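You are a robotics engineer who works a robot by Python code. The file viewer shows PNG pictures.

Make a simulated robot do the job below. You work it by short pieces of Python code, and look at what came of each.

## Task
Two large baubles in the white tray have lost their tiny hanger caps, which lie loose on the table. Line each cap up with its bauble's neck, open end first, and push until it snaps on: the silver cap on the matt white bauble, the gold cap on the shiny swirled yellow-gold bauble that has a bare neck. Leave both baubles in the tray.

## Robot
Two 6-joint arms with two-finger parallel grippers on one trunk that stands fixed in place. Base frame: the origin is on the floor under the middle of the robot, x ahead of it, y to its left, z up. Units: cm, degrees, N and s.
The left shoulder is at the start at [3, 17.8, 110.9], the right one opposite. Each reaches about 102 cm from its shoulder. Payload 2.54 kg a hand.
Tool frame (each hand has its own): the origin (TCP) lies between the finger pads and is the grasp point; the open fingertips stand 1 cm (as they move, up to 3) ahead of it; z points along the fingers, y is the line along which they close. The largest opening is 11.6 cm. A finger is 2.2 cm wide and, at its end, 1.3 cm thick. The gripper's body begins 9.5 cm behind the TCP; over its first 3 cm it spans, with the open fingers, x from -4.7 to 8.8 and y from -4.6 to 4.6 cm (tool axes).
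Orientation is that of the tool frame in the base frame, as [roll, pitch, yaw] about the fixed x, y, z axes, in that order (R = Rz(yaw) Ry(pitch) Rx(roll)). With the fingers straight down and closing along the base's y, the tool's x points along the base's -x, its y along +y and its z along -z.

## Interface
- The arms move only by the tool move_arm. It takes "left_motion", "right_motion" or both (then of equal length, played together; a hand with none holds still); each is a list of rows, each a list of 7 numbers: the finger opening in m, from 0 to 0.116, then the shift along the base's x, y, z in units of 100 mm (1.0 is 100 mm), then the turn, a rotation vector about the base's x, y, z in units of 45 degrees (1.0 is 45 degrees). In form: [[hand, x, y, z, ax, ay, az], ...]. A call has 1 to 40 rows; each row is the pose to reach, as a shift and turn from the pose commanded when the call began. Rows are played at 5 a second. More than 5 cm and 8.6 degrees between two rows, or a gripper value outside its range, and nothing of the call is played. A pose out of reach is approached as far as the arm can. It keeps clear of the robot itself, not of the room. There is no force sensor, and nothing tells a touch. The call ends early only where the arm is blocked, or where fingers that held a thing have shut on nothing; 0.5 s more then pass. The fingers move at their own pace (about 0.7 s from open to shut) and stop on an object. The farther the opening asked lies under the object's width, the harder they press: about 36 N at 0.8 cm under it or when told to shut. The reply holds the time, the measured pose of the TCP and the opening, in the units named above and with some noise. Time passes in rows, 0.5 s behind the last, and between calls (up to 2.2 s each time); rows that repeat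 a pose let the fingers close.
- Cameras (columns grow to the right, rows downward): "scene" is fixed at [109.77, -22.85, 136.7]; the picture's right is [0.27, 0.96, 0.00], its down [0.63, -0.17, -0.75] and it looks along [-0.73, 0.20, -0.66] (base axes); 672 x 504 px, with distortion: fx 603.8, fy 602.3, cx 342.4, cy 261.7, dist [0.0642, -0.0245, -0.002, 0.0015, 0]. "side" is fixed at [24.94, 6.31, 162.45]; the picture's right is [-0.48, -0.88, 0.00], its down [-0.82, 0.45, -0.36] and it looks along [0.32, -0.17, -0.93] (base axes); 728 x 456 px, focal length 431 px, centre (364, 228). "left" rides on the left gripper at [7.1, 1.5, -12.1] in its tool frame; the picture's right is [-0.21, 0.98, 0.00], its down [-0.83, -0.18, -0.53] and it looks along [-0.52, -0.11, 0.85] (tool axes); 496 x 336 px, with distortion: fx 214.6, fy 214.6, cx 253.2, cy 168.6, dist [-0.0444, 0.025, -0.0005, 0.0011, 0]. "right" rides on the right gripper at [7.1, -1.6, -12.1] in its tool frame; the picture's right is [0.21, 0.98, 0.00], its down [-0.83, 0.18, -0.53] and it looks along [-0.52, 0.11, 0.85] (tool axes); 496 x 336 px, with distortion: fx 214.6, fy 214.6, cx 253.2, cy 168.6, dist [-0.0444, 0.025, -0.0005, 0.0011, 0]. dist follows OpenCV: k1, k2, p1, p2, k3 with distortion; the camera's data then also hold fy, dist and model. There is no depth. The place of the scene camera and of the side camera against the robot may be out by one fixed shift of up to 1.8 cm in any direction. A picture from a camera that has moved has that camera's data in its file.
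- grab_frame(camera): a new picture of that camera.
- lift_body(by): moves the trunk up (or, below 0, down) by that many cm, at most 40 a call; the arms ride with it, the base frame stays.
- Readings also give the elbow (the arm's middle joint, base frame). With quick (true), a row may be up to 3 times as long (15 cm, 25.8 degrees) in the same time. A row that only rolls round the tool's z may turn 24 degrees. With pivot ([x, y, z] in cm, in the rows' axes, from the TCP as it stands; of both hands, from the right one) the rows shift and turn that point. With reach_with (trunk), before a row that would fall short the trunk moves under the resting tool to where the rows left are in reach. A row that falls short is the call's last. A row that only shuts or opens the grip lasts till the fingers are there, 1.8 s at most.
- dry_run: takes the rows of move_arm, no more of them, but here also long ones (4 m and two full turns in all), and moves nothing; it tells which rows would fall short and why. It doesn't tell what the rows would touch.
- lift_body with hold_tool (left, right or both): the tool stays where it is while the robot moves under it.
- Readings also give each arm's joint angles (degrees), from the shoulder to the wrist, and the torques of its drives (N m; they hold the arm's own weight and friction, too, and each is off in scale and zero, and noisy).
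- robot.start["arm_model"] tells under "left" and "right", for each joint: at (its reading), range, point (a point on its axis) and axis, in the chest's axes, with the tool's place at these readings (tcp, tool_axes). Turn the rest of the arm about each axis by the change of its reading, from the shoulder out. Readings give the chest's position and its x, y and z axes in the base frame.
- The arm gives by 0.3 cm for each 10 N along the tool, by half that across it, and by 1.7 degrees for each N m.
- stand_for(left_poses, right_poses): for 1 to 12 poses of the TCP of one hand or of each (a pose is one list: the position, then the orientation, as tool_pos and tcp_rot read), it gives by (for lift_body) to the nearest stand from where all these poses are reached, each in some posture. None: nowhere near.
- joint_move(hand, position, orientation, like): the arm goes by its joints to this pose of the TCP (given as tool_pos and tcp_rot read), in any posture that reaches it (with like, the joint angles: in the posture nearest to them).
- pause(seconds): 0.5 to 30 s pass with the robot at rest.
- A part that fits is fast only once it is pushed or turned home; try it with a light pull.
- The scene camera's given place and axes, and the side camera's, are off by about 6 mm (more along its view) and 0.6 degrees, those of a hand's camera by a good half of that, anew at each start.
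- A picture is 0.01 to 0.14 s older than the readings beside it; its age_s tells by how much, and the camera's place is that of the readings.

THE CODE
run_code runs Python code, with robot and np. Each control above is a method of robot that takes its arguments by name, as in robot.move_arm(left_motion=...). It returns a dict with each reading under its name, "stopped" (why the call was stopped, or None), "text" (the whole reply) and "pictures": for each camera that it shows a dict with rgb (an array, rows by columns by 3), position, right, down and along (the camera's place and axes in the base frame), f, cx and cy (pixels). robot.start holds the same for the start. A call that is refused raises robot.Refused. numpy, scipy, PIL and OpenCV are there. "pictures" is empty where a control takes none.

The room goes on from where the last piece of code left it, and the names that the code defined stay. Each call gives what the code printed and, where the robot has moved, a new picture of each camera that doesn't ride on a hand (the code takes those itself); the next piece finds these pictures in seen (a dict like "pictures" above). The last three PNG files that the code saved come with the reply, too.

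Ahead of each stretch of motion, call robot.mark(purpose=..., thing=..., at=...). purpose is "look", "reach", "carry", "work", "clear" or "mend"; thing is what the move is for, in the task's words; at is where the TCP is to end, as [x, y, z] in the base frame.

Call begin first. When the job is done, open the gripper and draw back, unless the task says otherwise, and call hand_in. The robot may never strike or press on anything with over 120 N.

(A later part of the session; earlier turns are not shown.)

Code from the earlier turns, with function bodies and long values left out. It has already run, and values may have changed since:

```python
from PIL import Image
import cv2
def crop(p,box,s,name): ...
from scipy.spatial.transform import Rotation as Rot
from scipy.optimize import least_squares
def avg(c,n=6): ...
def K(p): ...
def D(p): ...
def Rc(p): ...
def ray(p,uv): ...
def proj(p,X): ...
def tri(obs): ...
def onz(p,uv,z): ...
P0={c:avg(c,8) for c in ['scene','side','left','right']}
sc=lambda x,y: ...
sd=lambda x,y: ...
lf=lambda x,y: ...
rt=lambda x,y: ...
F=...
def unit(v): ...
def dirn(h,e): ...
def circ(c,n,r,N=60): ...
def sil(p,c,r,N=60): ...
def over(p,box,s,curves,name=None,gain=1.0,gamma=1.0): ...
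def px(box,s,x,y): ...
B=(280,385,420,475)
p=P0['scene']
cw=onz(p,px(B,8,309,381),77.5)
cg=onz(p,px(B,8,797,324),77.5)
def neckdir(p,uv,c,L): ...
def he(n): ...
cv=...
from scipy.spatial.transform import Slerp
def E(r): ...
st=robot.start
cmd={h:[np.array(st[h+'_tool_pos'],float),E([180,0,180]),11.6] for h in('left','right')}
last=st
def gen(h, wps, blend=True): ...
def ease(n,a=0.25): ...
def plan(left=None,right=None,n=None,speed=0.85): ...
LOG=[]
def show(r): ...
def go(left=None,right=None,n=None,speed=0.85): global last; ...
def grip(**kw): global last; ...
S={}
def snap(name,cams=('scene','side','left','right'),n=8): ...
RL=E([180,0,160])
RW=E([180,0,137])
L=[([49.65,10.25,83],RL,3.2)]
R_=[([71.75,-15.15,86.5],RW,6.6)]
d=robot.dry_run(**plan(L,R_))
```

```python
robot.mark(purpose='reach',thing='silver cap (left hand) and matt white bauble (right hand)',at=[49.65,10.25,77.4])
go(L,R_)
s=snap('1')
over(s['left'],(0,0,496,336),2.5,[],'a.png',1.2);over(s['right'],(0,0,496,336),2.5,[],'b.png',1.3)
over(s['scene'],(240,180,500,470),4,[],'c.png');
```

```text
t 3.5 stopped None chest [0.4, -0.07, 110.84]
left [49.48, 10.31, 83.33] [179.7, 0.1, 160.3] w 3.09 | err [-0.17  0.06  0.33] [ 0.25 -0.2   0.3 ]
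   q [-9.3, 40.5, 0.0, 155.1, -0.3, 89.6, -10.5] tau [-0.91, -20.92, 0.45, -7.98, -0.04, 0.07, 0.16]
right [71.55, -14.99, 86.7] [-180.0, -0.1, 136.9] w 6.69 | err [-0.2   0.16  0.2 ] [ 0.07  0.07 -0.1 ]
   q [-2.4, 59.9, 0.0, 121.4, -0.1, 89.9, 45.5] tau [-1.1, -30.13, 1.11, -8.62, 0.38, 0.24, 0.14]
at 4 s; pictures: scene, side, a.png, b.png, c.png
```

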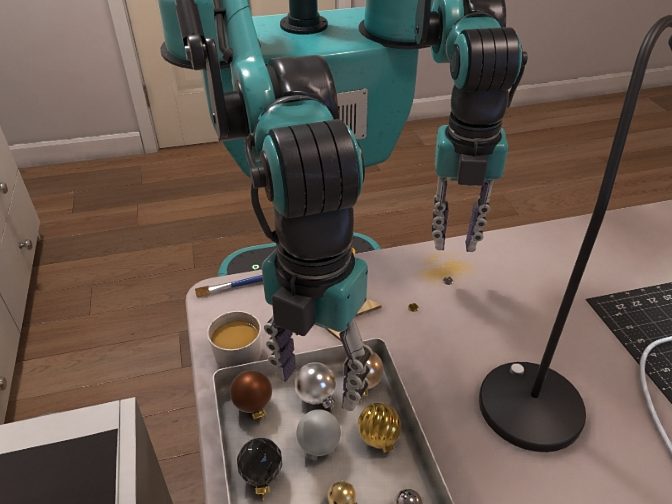

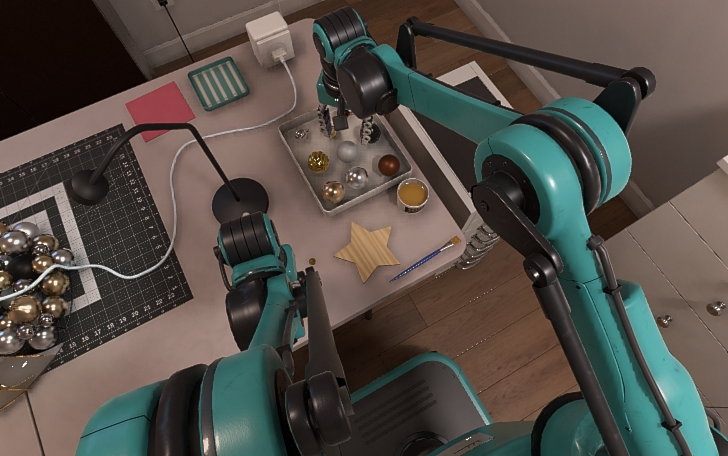

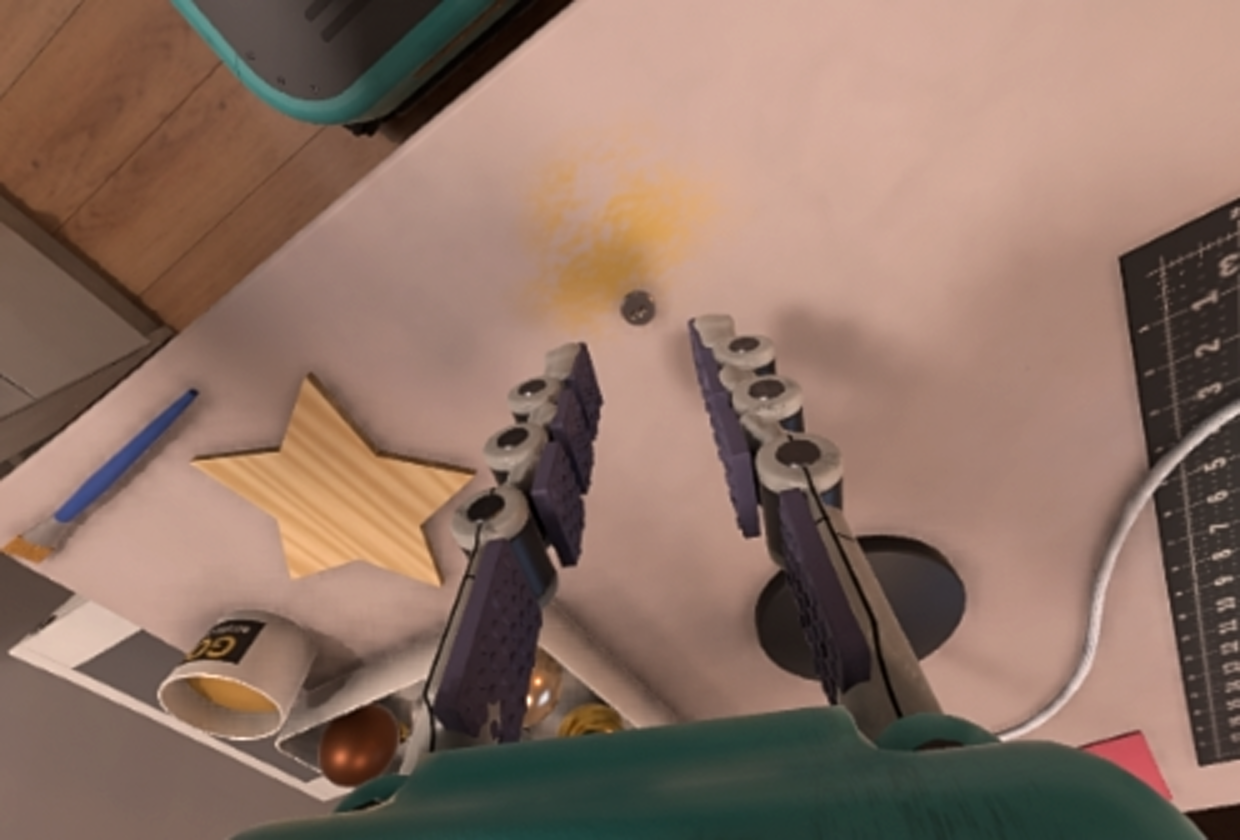

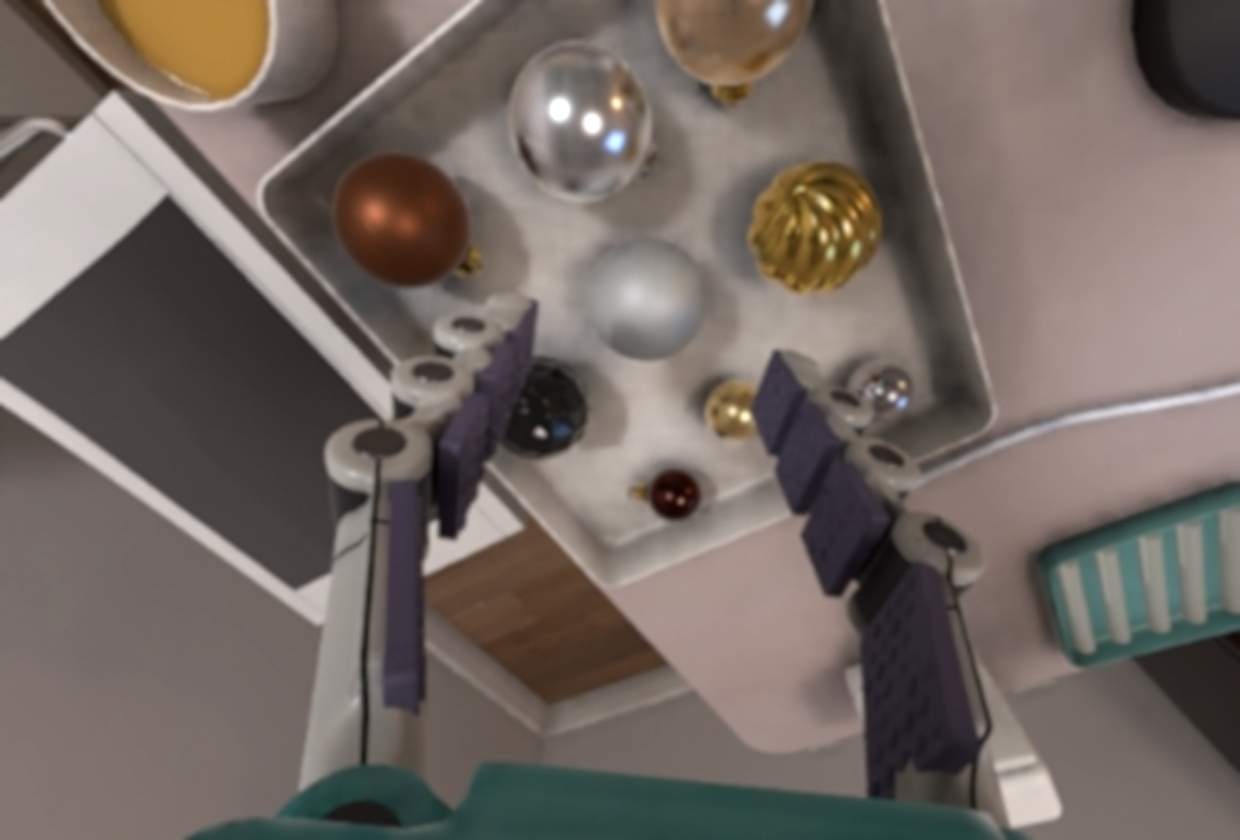

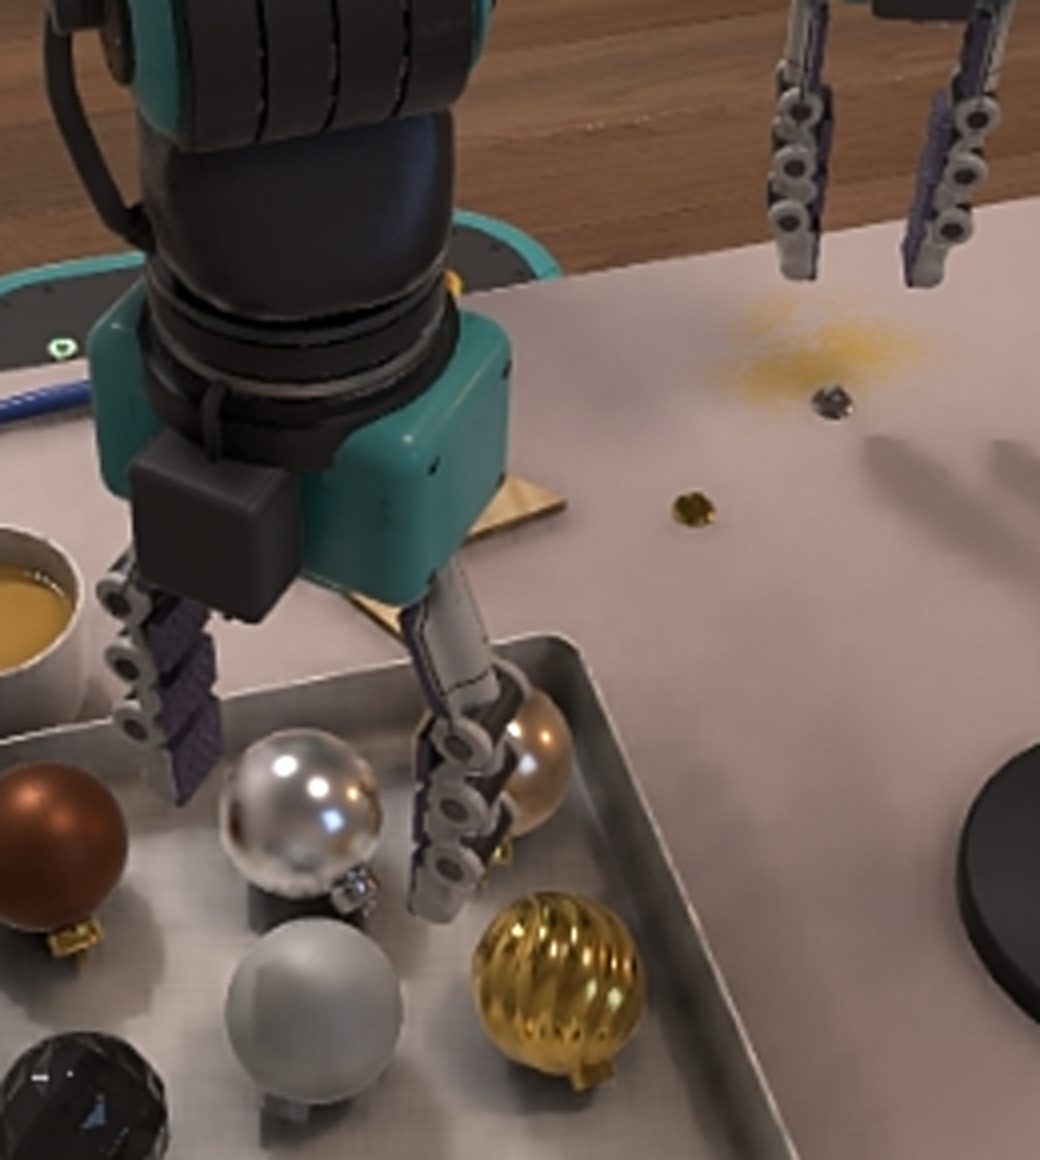

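```python
r=robot.grab_frame(camera='left');print(r.keys())
for i in range(4):
    q=robot.grab_frame(camera='left')['pictures']['left'];print(q['position'].tolist(),q['along'].tolist())
for h in('left','right'):
  for k in '01':
    p=S[k][h];r=S[k]['r'];R=E(r[h+'_tcp_rot'])
    print(h,k,R.inv().apply(p['position']-r[h+'_tool_pos']),np.round(Rc(p)@R.as_matrix(),4).tolist())
a=over(S['1']['left'],(180,100,345,215),7,[],None,1.3)
b=over(S['1']['right'],(160,85,360,200),5.775,[],None,1.4)
Image.fromarray(np.vstack([a,b])).save('a.png')
a=over(S['1']['scene'],(420,200,500,295),8,[],None,1.3)
b=over(S['1']['scene'],(265,330,375,425),8,[],None,1.3)
Image.fromarray(np.hstack([a,b])).save('b.png')
a=over(S['0']['left'],(120,150,200,230),8,[],None,1.4)
b=over(S['0']['left'],(335,115,415,195),8,[],None,1.4)
c=over(S['0']['right'],(105,105,185,185),8,[],None,1.6)
d=over(S['0']['right'],(325,145,405,225),8,[],None,1.6)
Image.fromarray(np.vstack([np.hstack([a,b]),np.hstack([c,d])])).save('c.png')
```

```text
dict_keys(['stopped', 'text', 'taken', 'pictures'])
[43.11, 14.12, 95.35] [0.4553, -0.2804, -0.845]
[43.11, 14.12, 95.35] [0.4553, -0.2804, -0.845]
[43.11, 14.12, 95.35] [0.4553, -0.2804, -0.845]
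[43.11, 14.12, 95.35] [0.4553, -0.2804, -0.845]
left 0 [  7.13   1.51 -11.98] [[-0.2126, 0.9771, 0.0002], [-0.8262, -0.1797, -0.534], [-0.5217, -0.1137, 0.8455]]
left 1 [  7.26   1.5  -12.02] [[-0.2157, 0.9765, -0.0004], [-0.8254, -0.1826, -0.5342], [-0.5217, -0.1149, 0.8453]]
right 0 [  6.98  -1.52 -12.14] [[0.2174, 0.9761, -0.0004], [-0.8266, 0.1839, -0.5319], [-0.5191, 0.116, 0.8468]]
right 1 [  6.94  -1.38 -12.11] [[0.2149, 0.9766, 0.0011], [-0.8262, 0.1823, -0.5331], [-0.5209, 0.1137, 0.846]]
at 4 s; pictures: a.png, b.png, c.png
```

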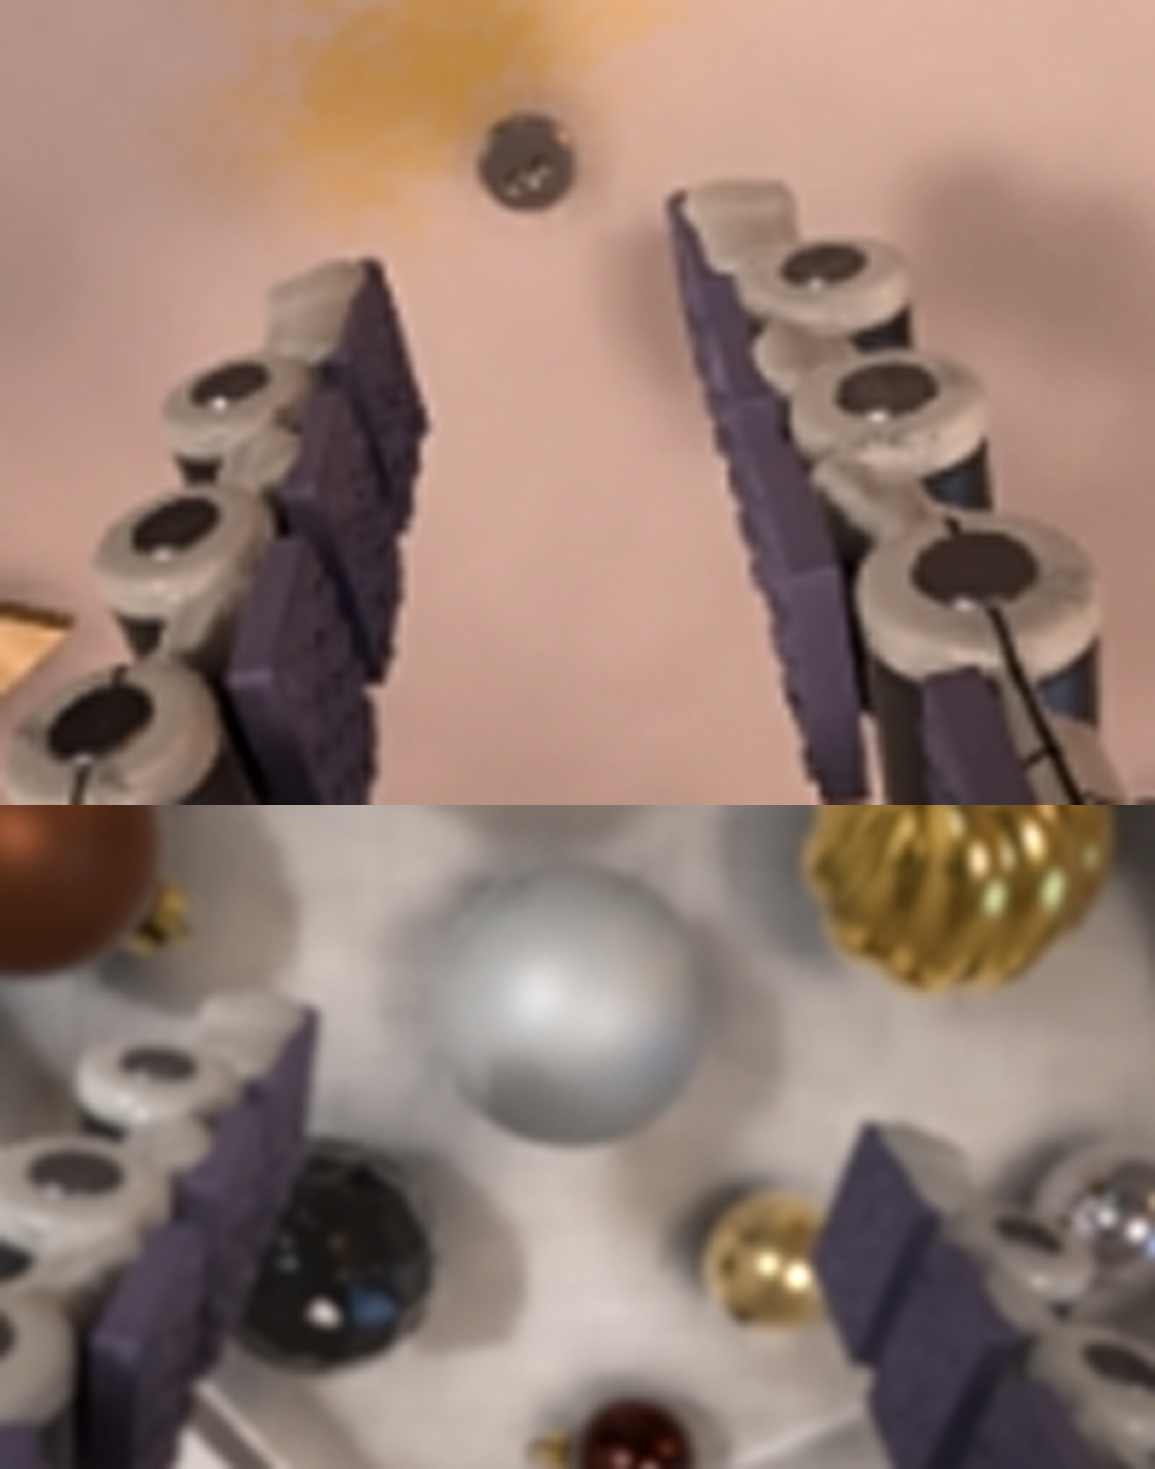

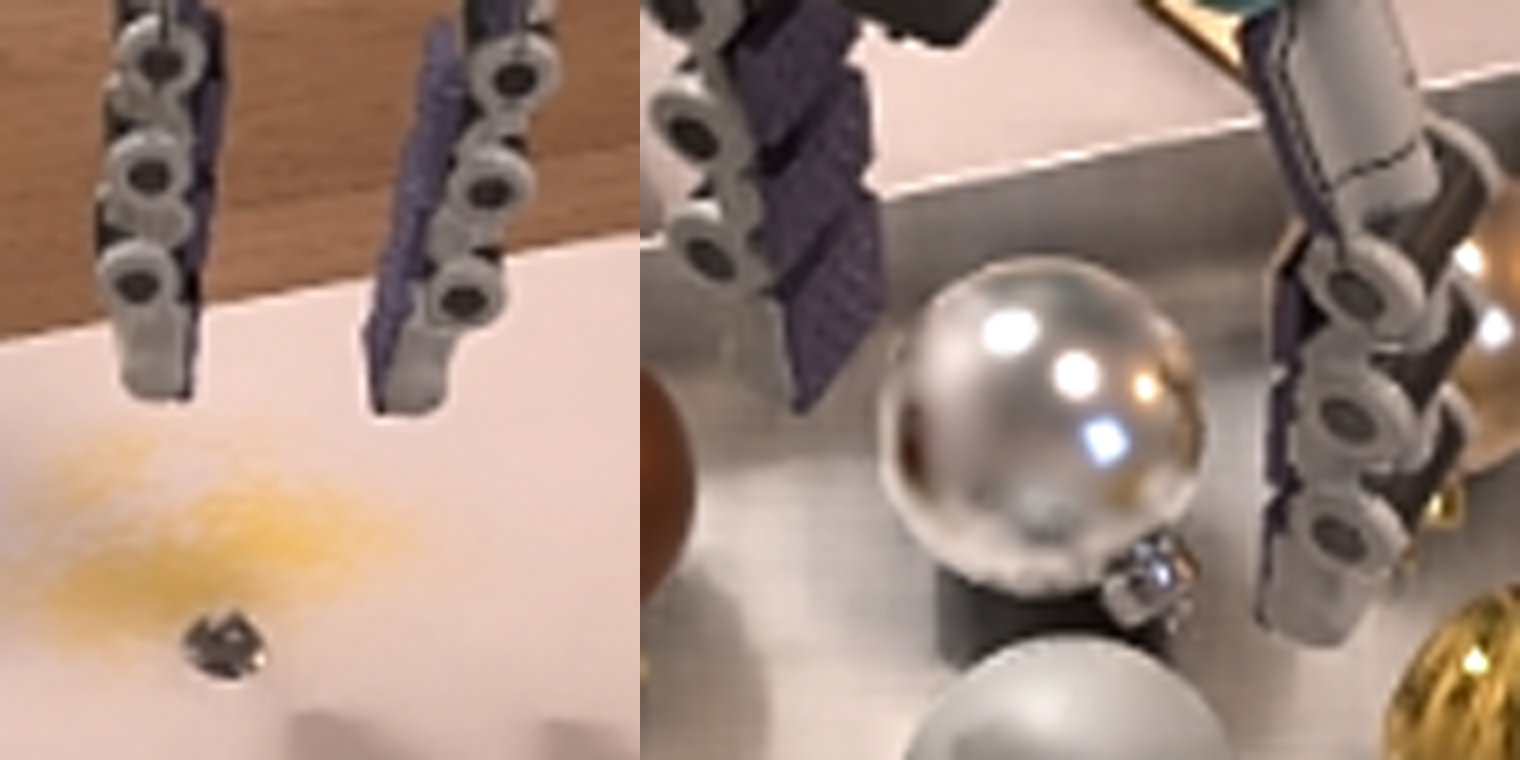

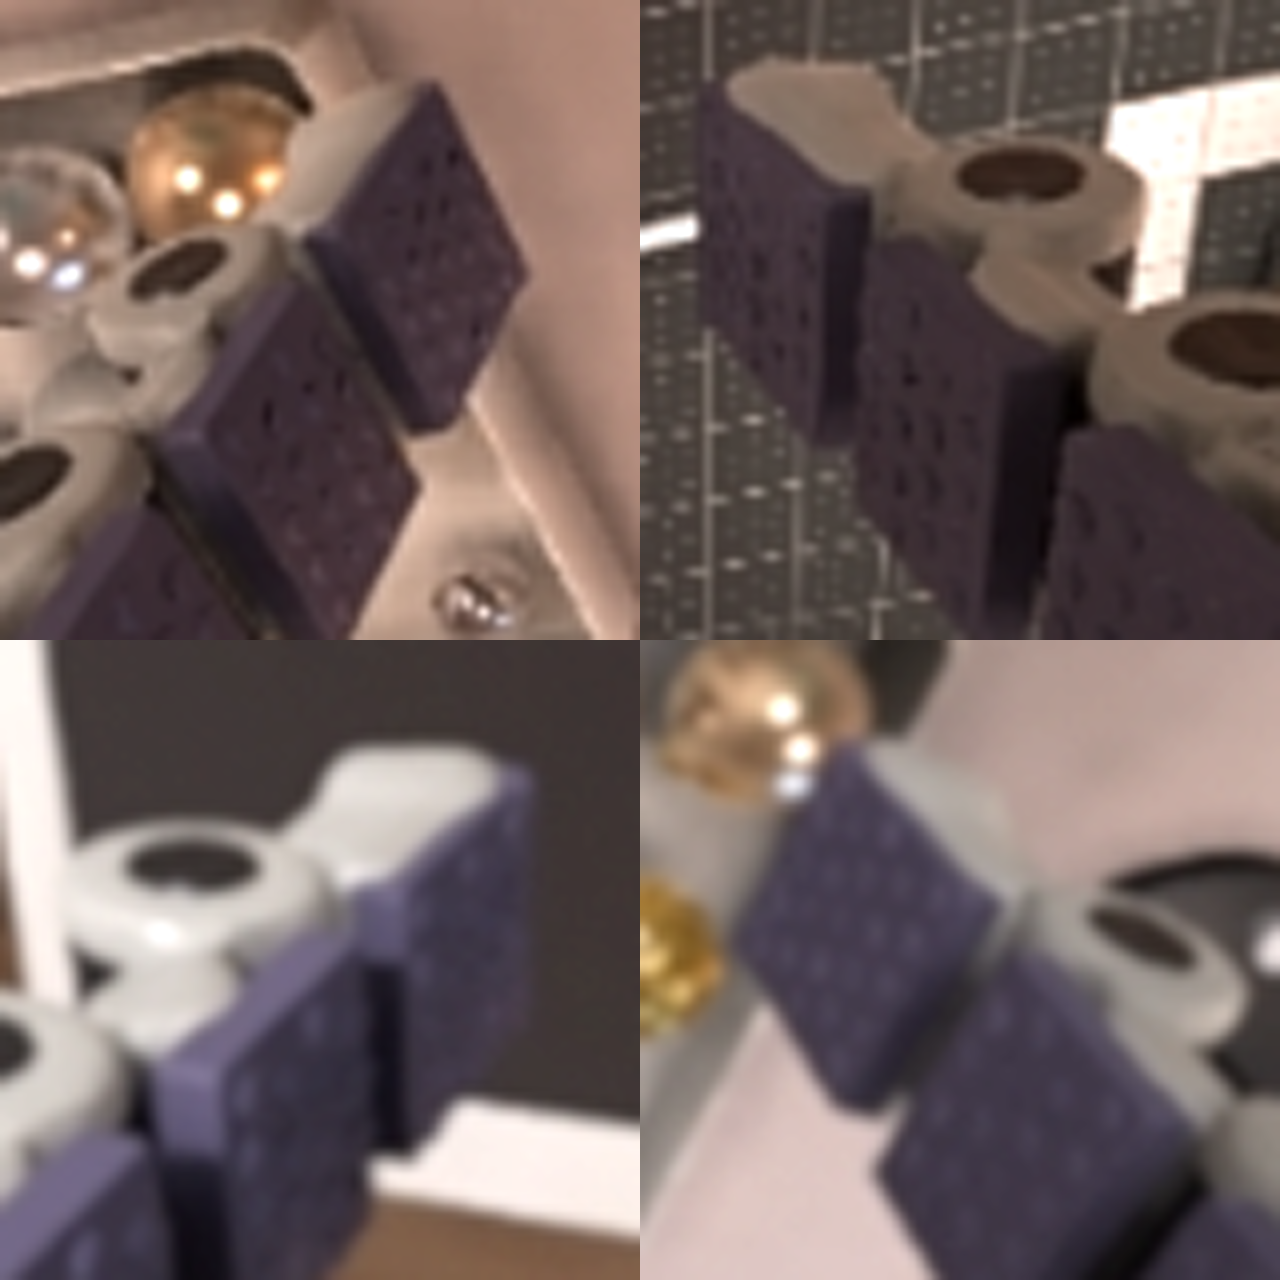

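```python
def tiles(items,s=10,hw=14,cols=5,name='a.png',gain=1.3):
    ims=[]
    for i,(p,uv) in enumerate(items):
        M=np.array([[s,0,hw*s-uv[0]*s],[0,s,hw*s-uv[1]*s]],float)
        im=cv2.warpAffine(np.clip(p['rgb']*gain,0,255).astype(np.uint8),M,(2*hw*s,2*hw*s),flags=cv2.INTER_CUBIC)
        cv2.drawMarker(im,(hw*s,hw*s),(0,255,0),cv2.MARKER_CROSS,8,1)
        cv2.putText(im,str(i),(3,14),0,.5,(255,255,0),1);ims.append(im)
    while len(ims)%cols: ims.append(np.zeros_like(ims[0]))
    Image.fromarray(np.vstack([np.hstack(ims[i:i+cols]) for i in range(0,len(ims),cols)])).save(name)
h1=lambda x,y:px((0,0),2.5,x,y)
OB={k:{('0',c):uv for c,uv in v.items()} for k,v in F.items()}
for k,uv in {'silver cap':(637.5,307.5),'star1':(477,474),'star2':(441,588),'star3':(291,579),'star4':(190,464),'star5':(307,376),'btip':(197,391)}.items(): OB[k][('1','left')]=h1(*uv)
for k,uv in {'white':(646,298),'gold':(815,227),'brown':(402,219),'silver':(580,121),'sgold':(734,408),'black':(537,406)}.items(): OB[k][('1','right')]=h1(*uv)
keys=[(k,o) for k in ['star1','star2','star3','star4','star5'] for o in OB[k]]
tiles([(S[o[0]][o[1]],OB[k][o]) for k,o in keys],s=12,hw=10)
a=over(S['0']['scene'],(15,55,95,175),7,[],None,1.3)
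b=over(S['0']['scene'],(180,50,230,170),7,[],None,1.3)
Image.fromarray(np.hstack([a,b])).save('b.png')
over(S['0']['scene'],(485,30,650,135),7,[],'c.png',1.3);
```

```text
at 4 s; pictures: a.png, b.png, c.png
```

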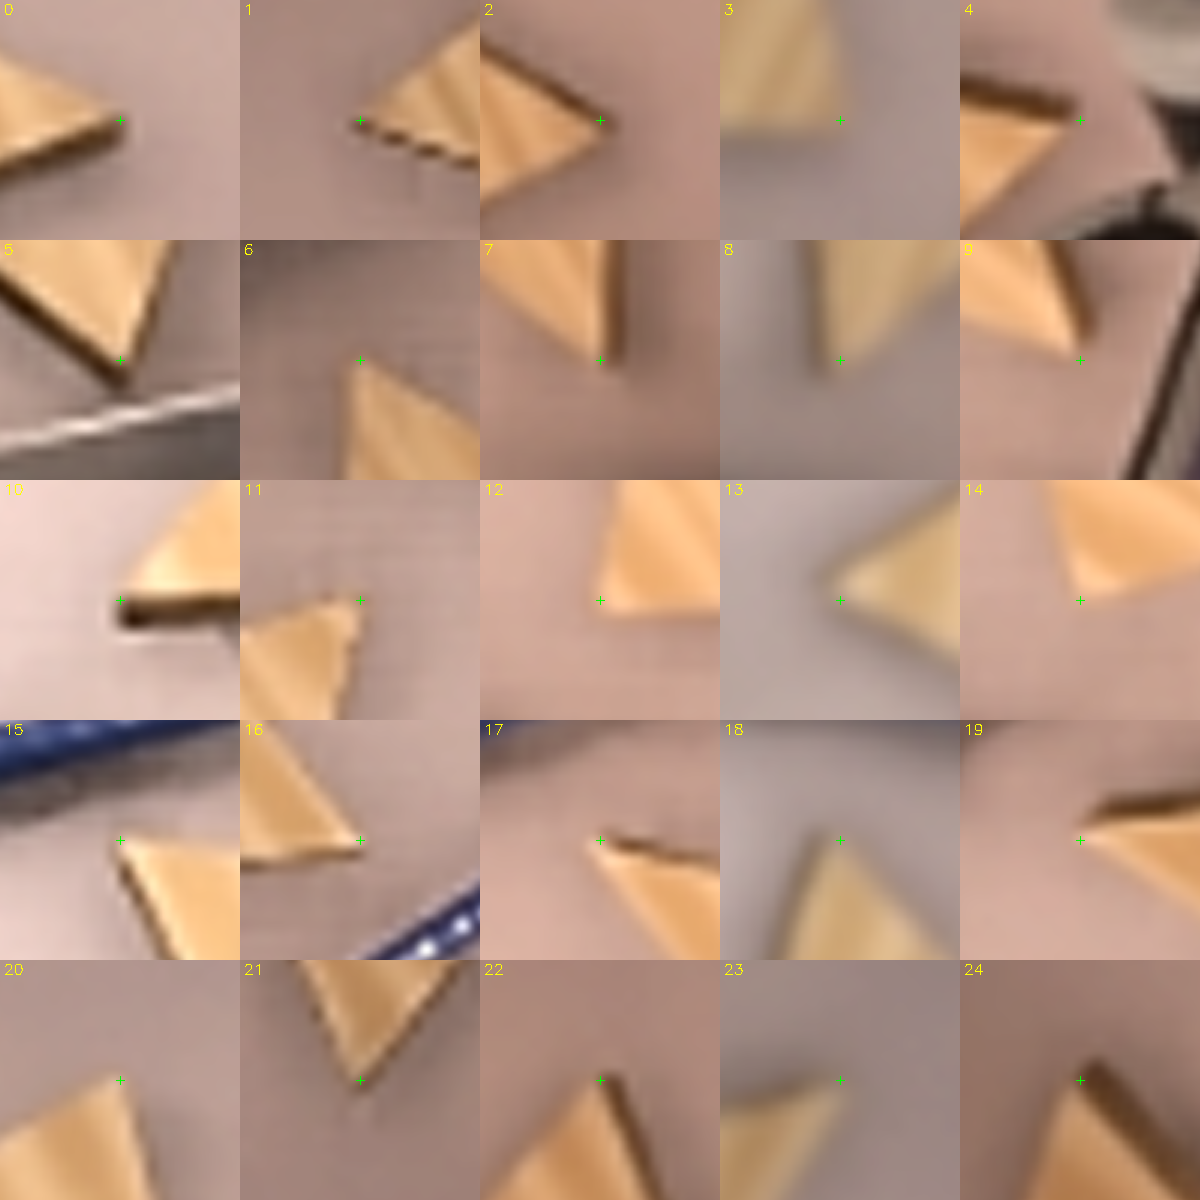

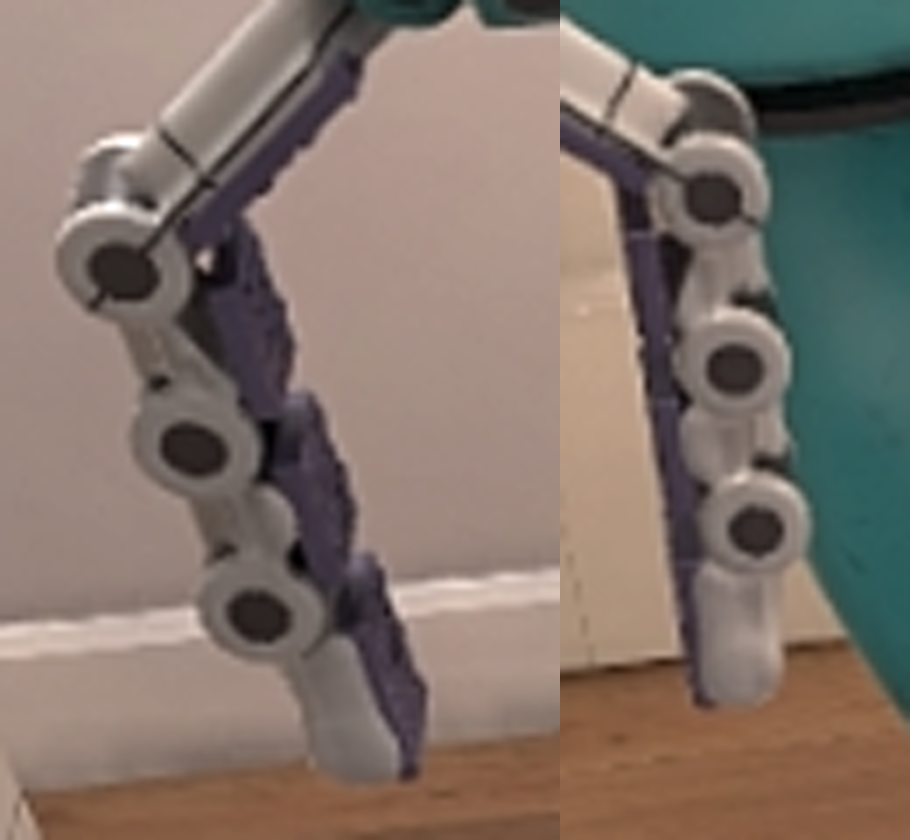

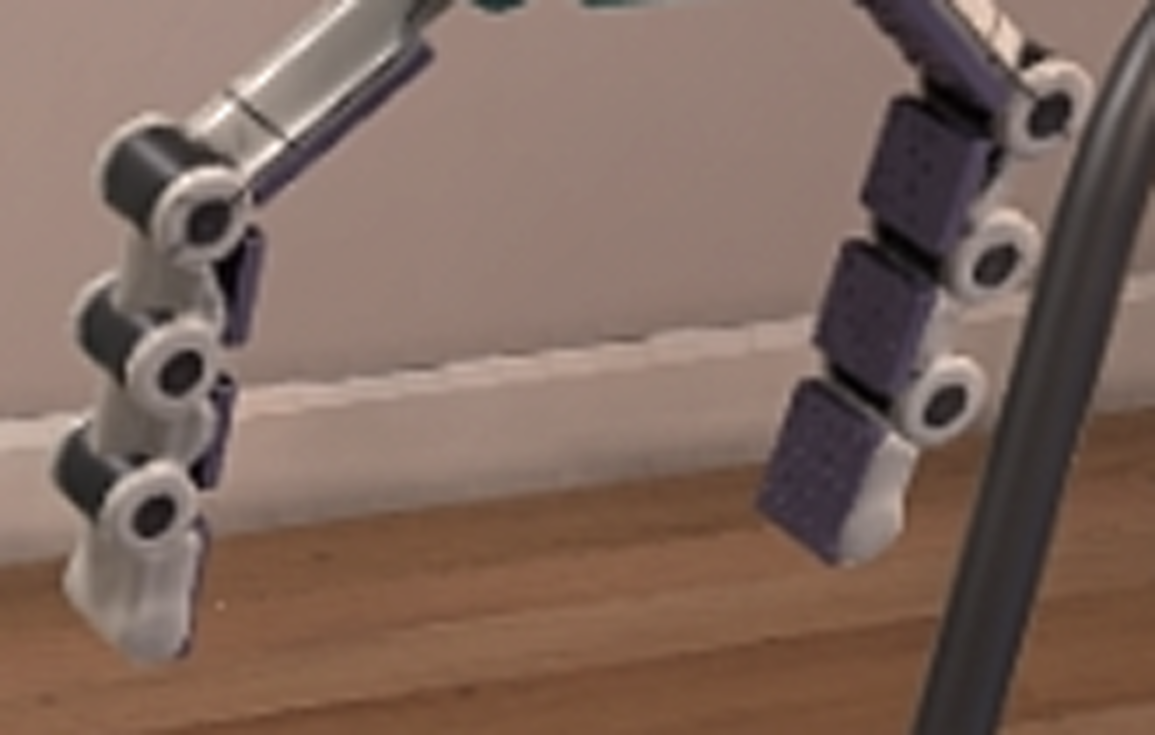

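```python
corr={0:(4,-2),1:(-3,-2),2:(4,10),3:(10,14),4:(-2,0),5:(4,8),6:(-4,-4),7:(0,8),8:(-5,20),9:(2,0),10:(0,-1),11:(2,-6),12:(-2,12),13:(-12,-16),14:(0,3),15:(-3,-3),16:(3,3),17:(-16,0),18:(-4,-10),19:(-2,-8),20:(-2,-10),21:(-2,5),22:(-2,-4),23:(6,0),24:(-10,-5)}
for i,(k,o) in enumerate(keys): OB[k][o]=tuple(np.array(OB[k][o])+np.array(corr[i])/12)
OB['silver cap'][('1','left')]=px((180,100),7,527,162)
OB['silver cap'][('0','left')]=px((165,65),16,660,192);OB['gold cap'][('0','left')]=px((165,65),16,221,674)
OB['silver cap'][('0','scene')]=px((395,265),14,745,225);OB['gold cap'][('0','scene')]=px((395,265),14,260,599)
OB['white'][('0','scene')]=px(B,8,309,381);OB['gold'][('0','scene')]=px(B,8,797,324)
OB['white'][('1','right')]=px((160,85),5.775,569,1006-805)
for k,uv in {'white':(577,415),'gold':(285,521),'black':(804,230),'silver':(669,678),'champ':(434,822),'brown':(991,553),'sgold':(399,214)}.items(): OB[k][('0','side')]=px((290,110),10,*uv)
for k,uv in {'white':(466,462),'gold':(660,522),'black':(247,474),'silver':(572,293),'champ':(776,310),'brown':(339,214),'sgold':(418,619)}.items(): OB[k][('0','right')]=px((230,110),7,*uv)
OB['sred']={('0','side'):px((290,110),10,531,31),('0','right'):px((230,110),7,257,660),('1','right'):h1(674,494)}
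OB['pink1']={('0','side'):px((0,80),3.5,686,131),('0','left'):lf(533,502),('0','right'):rt(697,1183)}
OB['pink2']={('0','side'):px((0,80),3.5,609,3),('0','left'):lf(550,548),('0','right'):rt(670,1229)}
del OB['button']
# finger features: (snap,hand,cam,kind,sx,sy,uv)
FO=[]
def addF(sn,h,c,box,s,off,lst):
    for kind,sx,sy,x,y in lst: FO.append((sn,h,c,kind,sx,sy,px(box,s,x-off[0],y-off[1])))
addF('1','left','left',(180,100),7,(0,0),[(0,1,-1,378,260),(0,-1,-1,430,425),(0,1,1,668,197),(1,1,-1,230,384),(2,1,-1,177,526),(3,1,-1,101,722),(1,1,1,823,265),(2,1,1,886,391),(3,1,1,974,567)])
addF('1','left','scene',(420,200),8,(0,0),[(0,-1,-1,193,400),(0,-1,1,373,412),(0,1,1,361,335),(1,-1,-1,137,286),(2,-1,-1,148,176),(3,-1,-1,159,62),(1,-1,1,465,299),(2,-1,1,489,190),(3,-1,1,514,76)])
addF('1','right','right',(160,85),5.775,(0,805),[(0,1,-1,319,1011),(0,1,1,866,1124),(0,-1,1,815,1262),(1,1,-1,156,1064),(2,1,-1,75,1173),(1,1,1,1029,1236),(2,1,1,1124,1366)])
addF('1','right','scene',(265,330),8,(640,0),[(0,-1,-1,803,415),(0,1,-1,887,303),(0,-1,1,1256,622),(1,-1,-1,711,260),(2,-1,-1,694,138),(1,-1,1,1340,544),(2,-1,1,1348,424),(3,-1,1,1357,299)])
addF('0','left','left',(120,150),8,(0,0),[(0,1,-1,438,83),(0,-1,-1,531,274),(1,1,-1,178,269)])
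addF('0','left','left',(335,115),8,(640,0),[(0,1,1,700,90),(0,-1,1,703,318),(1,1,1,1021,175)])
addF('0','right','right',(105,105),8,(0,640),[(0,1,-1,535,768),(0,-1,-1,530,1005),(1,1,-1,191,864)])
addF('0','right','right',(325,145),8,(640,640),[(0,1,1,836,745),(0,-1,1,732,943),(1,1,1,1140,938)])
addF('0','right','scene',(15,55),7,(0,0),[(0,-1,-1,419,778),(1,-1,-1,257,615),(2,-1,-1,191,447),(3,-1,-1,123,271)])
addF('0','right','scene',(180,50),7,(560,0),[(0,-1,1,694,708),(1,-1,1,757,529),(2,-1,1,735,367),(3,-1,1,713,197)])
addF('0','left','scene',(485,30),7,(0,0),[(0,-1,-1,188,657),(1,-1,-1,153,516),(2,-1,-1,180,372),(3,-1,-1,208,221),(0,-1,1,832,567),(0,1,1,754,503),(1,-1,1,945,405),(2,-1,1,995,263),(3,-1,1,1047,113)])
MN={'left':np.array([7.1,1.5,-12.1]),'right':np.array([7.1,-1.6,-12.1])}
MR={h:Rot.from_matrix([Rc(S[k][h])@E(S[k]['r'][h+'_tcp_rot']).as_matrix() for k in '01']).mean().as_matrix() for h in MN}
def tool(sn,h):
    p=S[sn][h];R=Rc(p).T@MR[h];return p['position']-R@MN[h],R
for sn in '01':
    for h in MN: print(sn,h,tool(sn,h)[0],Rot.from_matrix(tool(sn,h)[1]).as_euler('xyz',degrees=True),S[sn]['r'][h+'_tool_pos'])
def rv(v): return Rot.from_rotvec(np.radians(v)).as_matrix()
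def toolc(V,sn,h):
    t,R=TC[(sn,h)] if (sn,h) in TC else tool(sn,h)
    d=V.get(('pose',sn,h),np.zeros(6));return t+d[:3],rv(d[3:])@R
def cam(V,sn,c):
    p=dict(S[sn][c]);d=V[('cam',c)]
    if c in MN:
        t,R=toolc(V,sn,c);p['position']=t+R@(MN[c]+d[:3]);M=MR[c]@rv(d[3:]).T@R.T
    else:
        p['position']=p['position']+d[:3]+V['shift'];M=Rc(p)@rv(d[3:]).T
    p['right'],p['down'],p['along']=M;return p
def fproj(p,X):
    v=np.atleast_2d(X)-p['position'];z=v@p['along'];x=v@p['right']/z;y=v@p['down']/z
    k1,k2,p1,p2,_=D(p);r2=x*x+y*y;g=1+k1*r2+k2*r2*r2
    return np.c_[p['f']*(x*g+2*p1*x*y+p2*(r2+2*x*x))+p['cx'],p.get('fy',p['f'])*(y*g+p1*(r2+2*y*y)+2*p2*x*y)+p['cy']]
def fpt(V,sn,h,kind,sx,sy):
    hw,zt,y0=V[('fing',sn,h)];g=V['geo']
    if kind==0: return np.array([sx*g[0],y0+sy*hw,zt])
    return np.array([sx*g[1],y0+sy*(hw+g[1+kind]),zt-g[4+kind]])
TC={}
def BA(verbose=True,ps=(.04,.06)):
    pri={'shift':(np.zeros(3),np.ones(3)*.9),'geo':(np.array([1.05,1.2,1.1,1.1,1.2,2.5,5,7.5]),np.ones(8))}
    for c in('scene','side'):pri[('cam',c)]=(np.zeros(6),np.array([.45]*3+[.4]*3))
    for c in MN:pri[('cam',c)]=(np.zeros(6),np.array([.25]*3+[.25]*3))
    for k,v in OB.items():
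        pri[('pt',k)]=(tri([(S[a][b],uv) for (a,b),uv in v.items()])[0],np.ones(3)*50)
        for a,b in v:
            if b in MN: pri[('pose',a,b)]=(np.zeros(6),np.array([ps[0]]*3+[ps[1]]*3));TC[(a,b)]=tool(a,b)
    for sn,h,*_ in FO:
        pri[('pose',sn,h)]=(np.zeros(6),np.array([ps[0]]*3+[ps[1]]*3));TC[(sn,h)]=tool(sn,h)
        pri[('fing',sn,h)]=(np.array([S[sn]['r'][h+'_width']/2,2,0]),np.array([.15,3,.03]))
    ks=list(pri);x0=np.concatenate([pri[k][0] for k in ks]);sg=np.concatenate([pri[k][1] for k in ks]);ix=np.cumsum([0]+[len(pri[k][0]) for k in ks])
    un=lambda x:{k:x[ix[i]:ix[i+1]] for i,k in enumerate(ks)}
    def res(x,lab=None):
        V=un(x);C={};out=[];T={}
        def cc(a,b):
            if (a,b) not in C:C[(a,b)]=cam(V,a,b)
            return C[(a,b)]
        for k,v in OB.items():
            for o,uv in v.items():
                out.append((fproj(cc(*o),V[('pt',k)])[0]-uv)/.35)
                if lab is not None: lab.append((k,o,out[-1]*.35))
        for sn,h,c,kind,sx,sy,uv in FO:
            if (sn,h) not in T:T[(sn,h)]=toolc(V,sn,h)
            t,R=T[(sn,h)];w=.5 if kind==0 else .25
            out.append((fproj(cc(sn,c),t+R@fpt(V,sn,h,kind,sx,sy))[0]-uv)/w)
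            if lab is not None: lab.append(((sn,h,c),(kind,sx,sy),out[-1]*w))
        return np.r_[np.concatenate(out),(x-x0)/sg]
    o=least_squares(res,x0,loss='soft_l1',f_scale=2)
    V=un(o.x);SD=un(np.sqrt(np.diag(np.linalg.inv(o.jac.T@o.jac))));lab=[];res(o.x,lab)
    print('rms',np.sqrt(np.mean([l[2]**2 for l in lab])))
    for l in lab:
        if np.abs(l[2]).max()>.7:print('  big',l)
    if verbose:
        for k in ks: print(k,V[k],'+-',SD[k])
    return V
V=BA()
```

```text
0 left [ 52.97  18.3  102.8 ] [ 179.92   -0.01 -179.91] [53.0, 18.28, 102.92]
0 right [ 54.46 -28.77 105.34] [179.97  -0.05 179.97] [54.35, -28.86, 105.31]
1 left [49.33 10.36 83.26] [179.68   0.11 160.21] [49.48, 10.31, 83.33]
1 right [ 71.82 -14.96  86.71] [-179.97   -0.05  136.83] [71.55, -14.99, 86.7]
rms 0.2870205238446282
  big ('btip', ('0', 'left'), array([ 0.02, -1.05]))
  big ('pink2', ('0', 'left'), array([0.77, 0.85]))
  big (('1', 'right', 'right'), (0, -1, 1), array([-1.15,  0.42]))
  big (('0', 'right', 'right'), (0, -1, -1), array([-0.51,  1.47]))
  big (('0', 'left', 'scene'), (0, -1, 1), array([-1.  , -0.84]))
shift [ 0.68  0.05 -0.61] +- [0.34 0.35 0.4 ]
geo [1.06 1.19 1.22 1.27 1.33 2.67 5.08 7.47] +- [0.01 0.02 0.01 0.01 0.01 0.03 0.03 0.03]
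('cam', 'scene') [-0.14 -0.19  0.09  0.34 -0.22  0.44] +- [0.34 0.35 0.34 0.06 0.1  0.07]
('cam', 'side') [ 0.31  0.21 -0.24 -0.3   0.28 -0.14] +- [0.36 0.37 0.35 0.23 0.2  0.09]
('cam', 'left') [ 0.09 -0.21 -0.45 -0.11  0.32  0.23] +- [0.03 0.03 0.25 0.07 0.1  0.06]
('cam', 'right') [-0.65 -0.33  0.39 -0.12  0.14  0.14] +- [0.03 0.03 0.25 0.07 0.11 0.06]
('pt', 'gold cap') [53.97  3.04 74.04] +- [0.06 0.05 0.27]
('pose', '0', 'left') [-0.04  0.02  0.02  0.05 -0.02  0.01] +- [0.04 0.03 0.03 0.05 0.06 0.05]
('pose', '0', 'right') [-0.01  0.01  0.03 -0.02  0.    0.  ] +- [0.04 0.03 0.04 0.05 0.06 0.05]
('pt', 'silver cap') [49.95 10.01 74.06] +- [0.05 0.05 0.27]
('pose', '1', 'left') [ 0.16 -0.01 -0.01  0.01 -0.    0.03] +- [0.05 0.03 0.03 0.05 0.06 0.06]
('pt', 'white') [ 72.41 -15.3   76.92] +- [0.05 0.04 0.26]
('pose', '1', 'right') [-0.03 -0.02 -0.04 -0.01  0.03  0.  ] +- [0.04 0.03 0.04 0.06 0.06 0.06]
('pt', 'gold') [73.24 -8.28 76.89] +- [0.05 0.05 0.26]
('pt', 'brown') [ 64.82 -21.77  76.88] +- [0.05 0.05 0.26]
('pt', 'silver') [ 65.6  -14.07  76.88] +- [0.05 0.04 0.26]
('pt', 'champ') [64.98 -7.81 76.86] +- [0.06 0.05 0.27]
('pt', 'black') [ 74.28 -22.23  76.87] +- [0.05 0.05 0.26]
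('pt', 'sgold') [ 79.67 -14.49  75.93] +- [0.05 0.05 0.26]
('pt', 'star1') [52.77 -1.39 74.48] +- [0.06 0.05 0.26]
('pt', 'star2') [57.89 -8.48 74.62] +- [0.06 0.05 0.26]
('pt', 'star3') [ 52.77 -15.52  74.56] +- [0.05 0.05 0.26]
('pt', 'star4') [ 44.46 -12.84  74.62] +- [0.06 0.05 0.26]
('pt', 'star5') [44.42 -4.14 74.52] +- [0.06 0.05 0.26]
('pt', 'btip') [42.22 -8.99 74.56] +- [0.06 0.05 0.26]
('pt', 'sred') [ 82.83 -19.6   75.92] +- [0.14 0.07 0.32]
('pt', 'pink1') [99.47 11.62 74.43] +- [0.19 0.09 0.31]
('pt', 'pink2') [111.93  12.42  74.67] +- [0.27 0.12 0.34]
('fing', '1', 'left') [1.61 2.71 0.01] +- [0.01 0.26 0.02]
('fing', '1', 'right') [ 3.41  2.46 -0.  ] +- [0.01 0.26 0.02]
('fing', '0', 'left') [5.85 0.72 0.01] +- [0.02 0.26 0.02]
('fing', '0', 'right') [ 5.84  0.78 -0.  ] +- [0.02 0.26 0.02]
at 4 s; pictures: none, as the robot has not moved
```

```python
sA=avg('scene',16)
tiles([(sA,OB['silver cap'][('0','scene')]),(sA,OB['gold cap'][('0','scene')]),(sA,px(B,8,652,80)),(S['1']['left'],OB['silver cap'][('1','left')]),(P0['side'],OB['silver cap'][('0','side')]),(P0['side'],OB['gold cap'][('0','side')]),(sA,sc(235,664)),(sA,sc(249,968)),(sA,sc(516,612))],s=18,hw=11,cols=3,gain=1.5)
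```

```text
at 4 s; pictures: a.png
```

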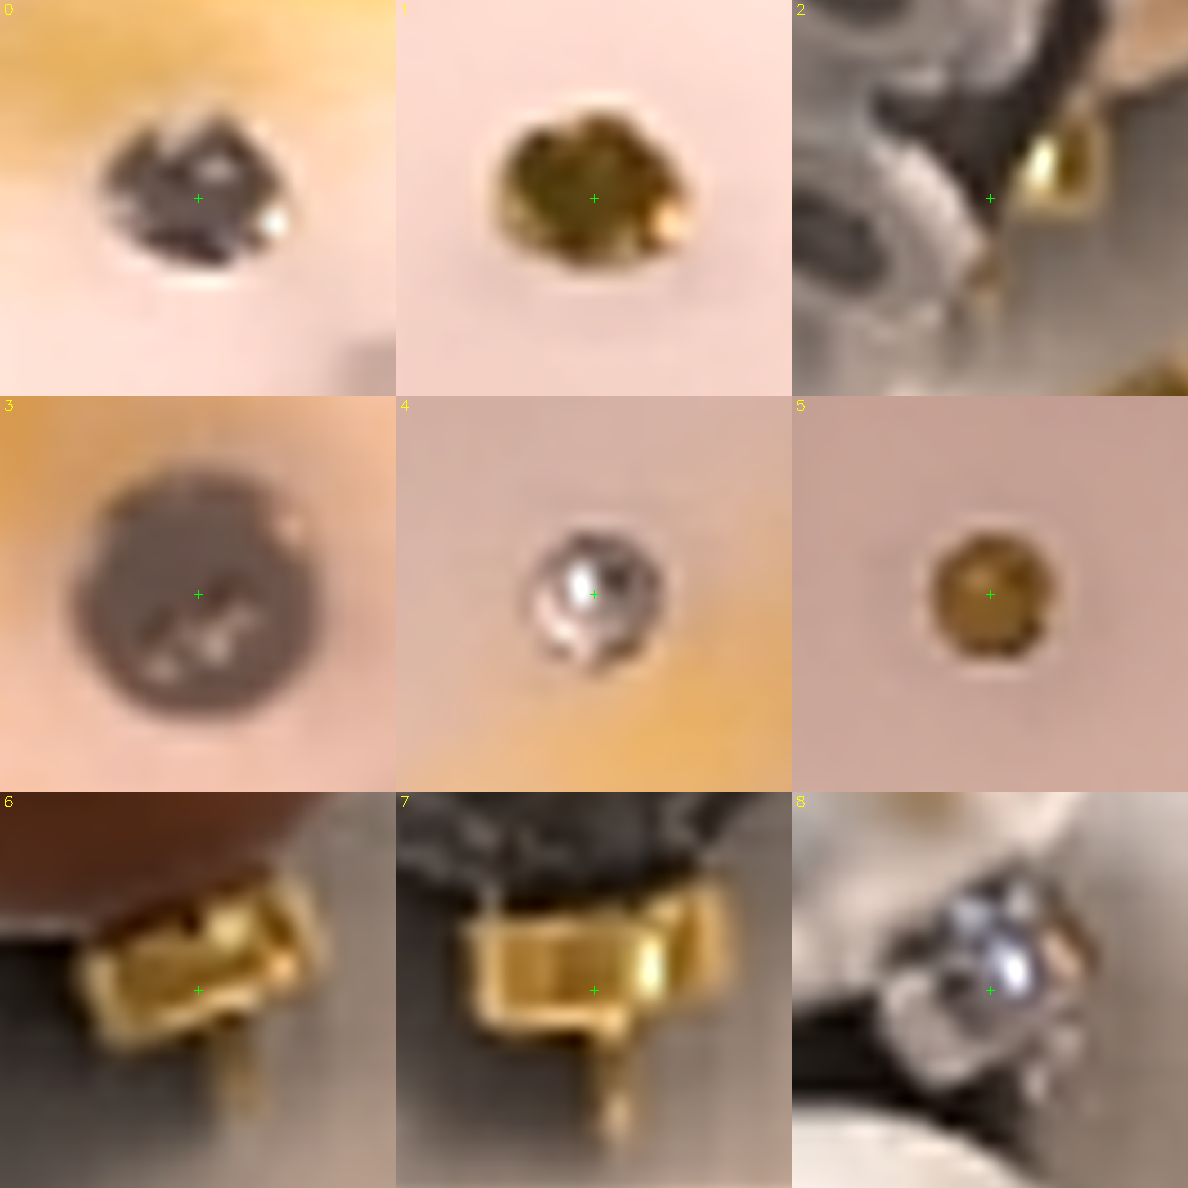

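```python
go([([50.1,9.92,77.7],RL,3.2)],[([72.37,-15.45,78.35],RW,6.6)],n=6)
s=snap('2')
for h in MN: print(tool('2',h)[0])
over(s['left'],(180,100,345,215),7,[],'a.png',1.3)
over(s['right'],(160,85,360,230),6,[],'b.png',1.4)
a=over(s['scene'],(415,225,495,320),8,[],None,1.3)
b=over(s['scene'],(265,385,375,480),8,[],None,1.3)
Image.fromarray(np.hstack([a,b])).save('c.png')
```

```text
t 5.2 stopped None chest [0.44, -0.08, 110.84]
left [49.93, 10.0, 78.07] [179.7, 0.1, 160.3] w 3.09 | err [-0.17  0.08  0.37] [ 0.25 -0.2   0.3 ]
   q [-9.7, 49.6, 0.0, 161.8, -0.3, 89.6, -10.1] tau [-1.01, -21.34, 0.5, -6.72, -0.03, 0.17, 0.23]
right [72.3, -15.44, 78.64] [-179.9, -0.1, 136.9] w 6.69 | err [-0.07  0.01  0.29] [-0.    0.14 -0.1 ]
   q [-2.0, 69.3, 0.0, 127.3, -0.1, 90.0, 45.1] tau [-0.74, -29.97, 1.19, -7.87, 0.33, 0.19, 0.13]
[49.76 10.06 77.81]
[ 72.47 -15.56  78.54]
at 5 s; pictures: scene, side, a.png, b.png, c.png
```

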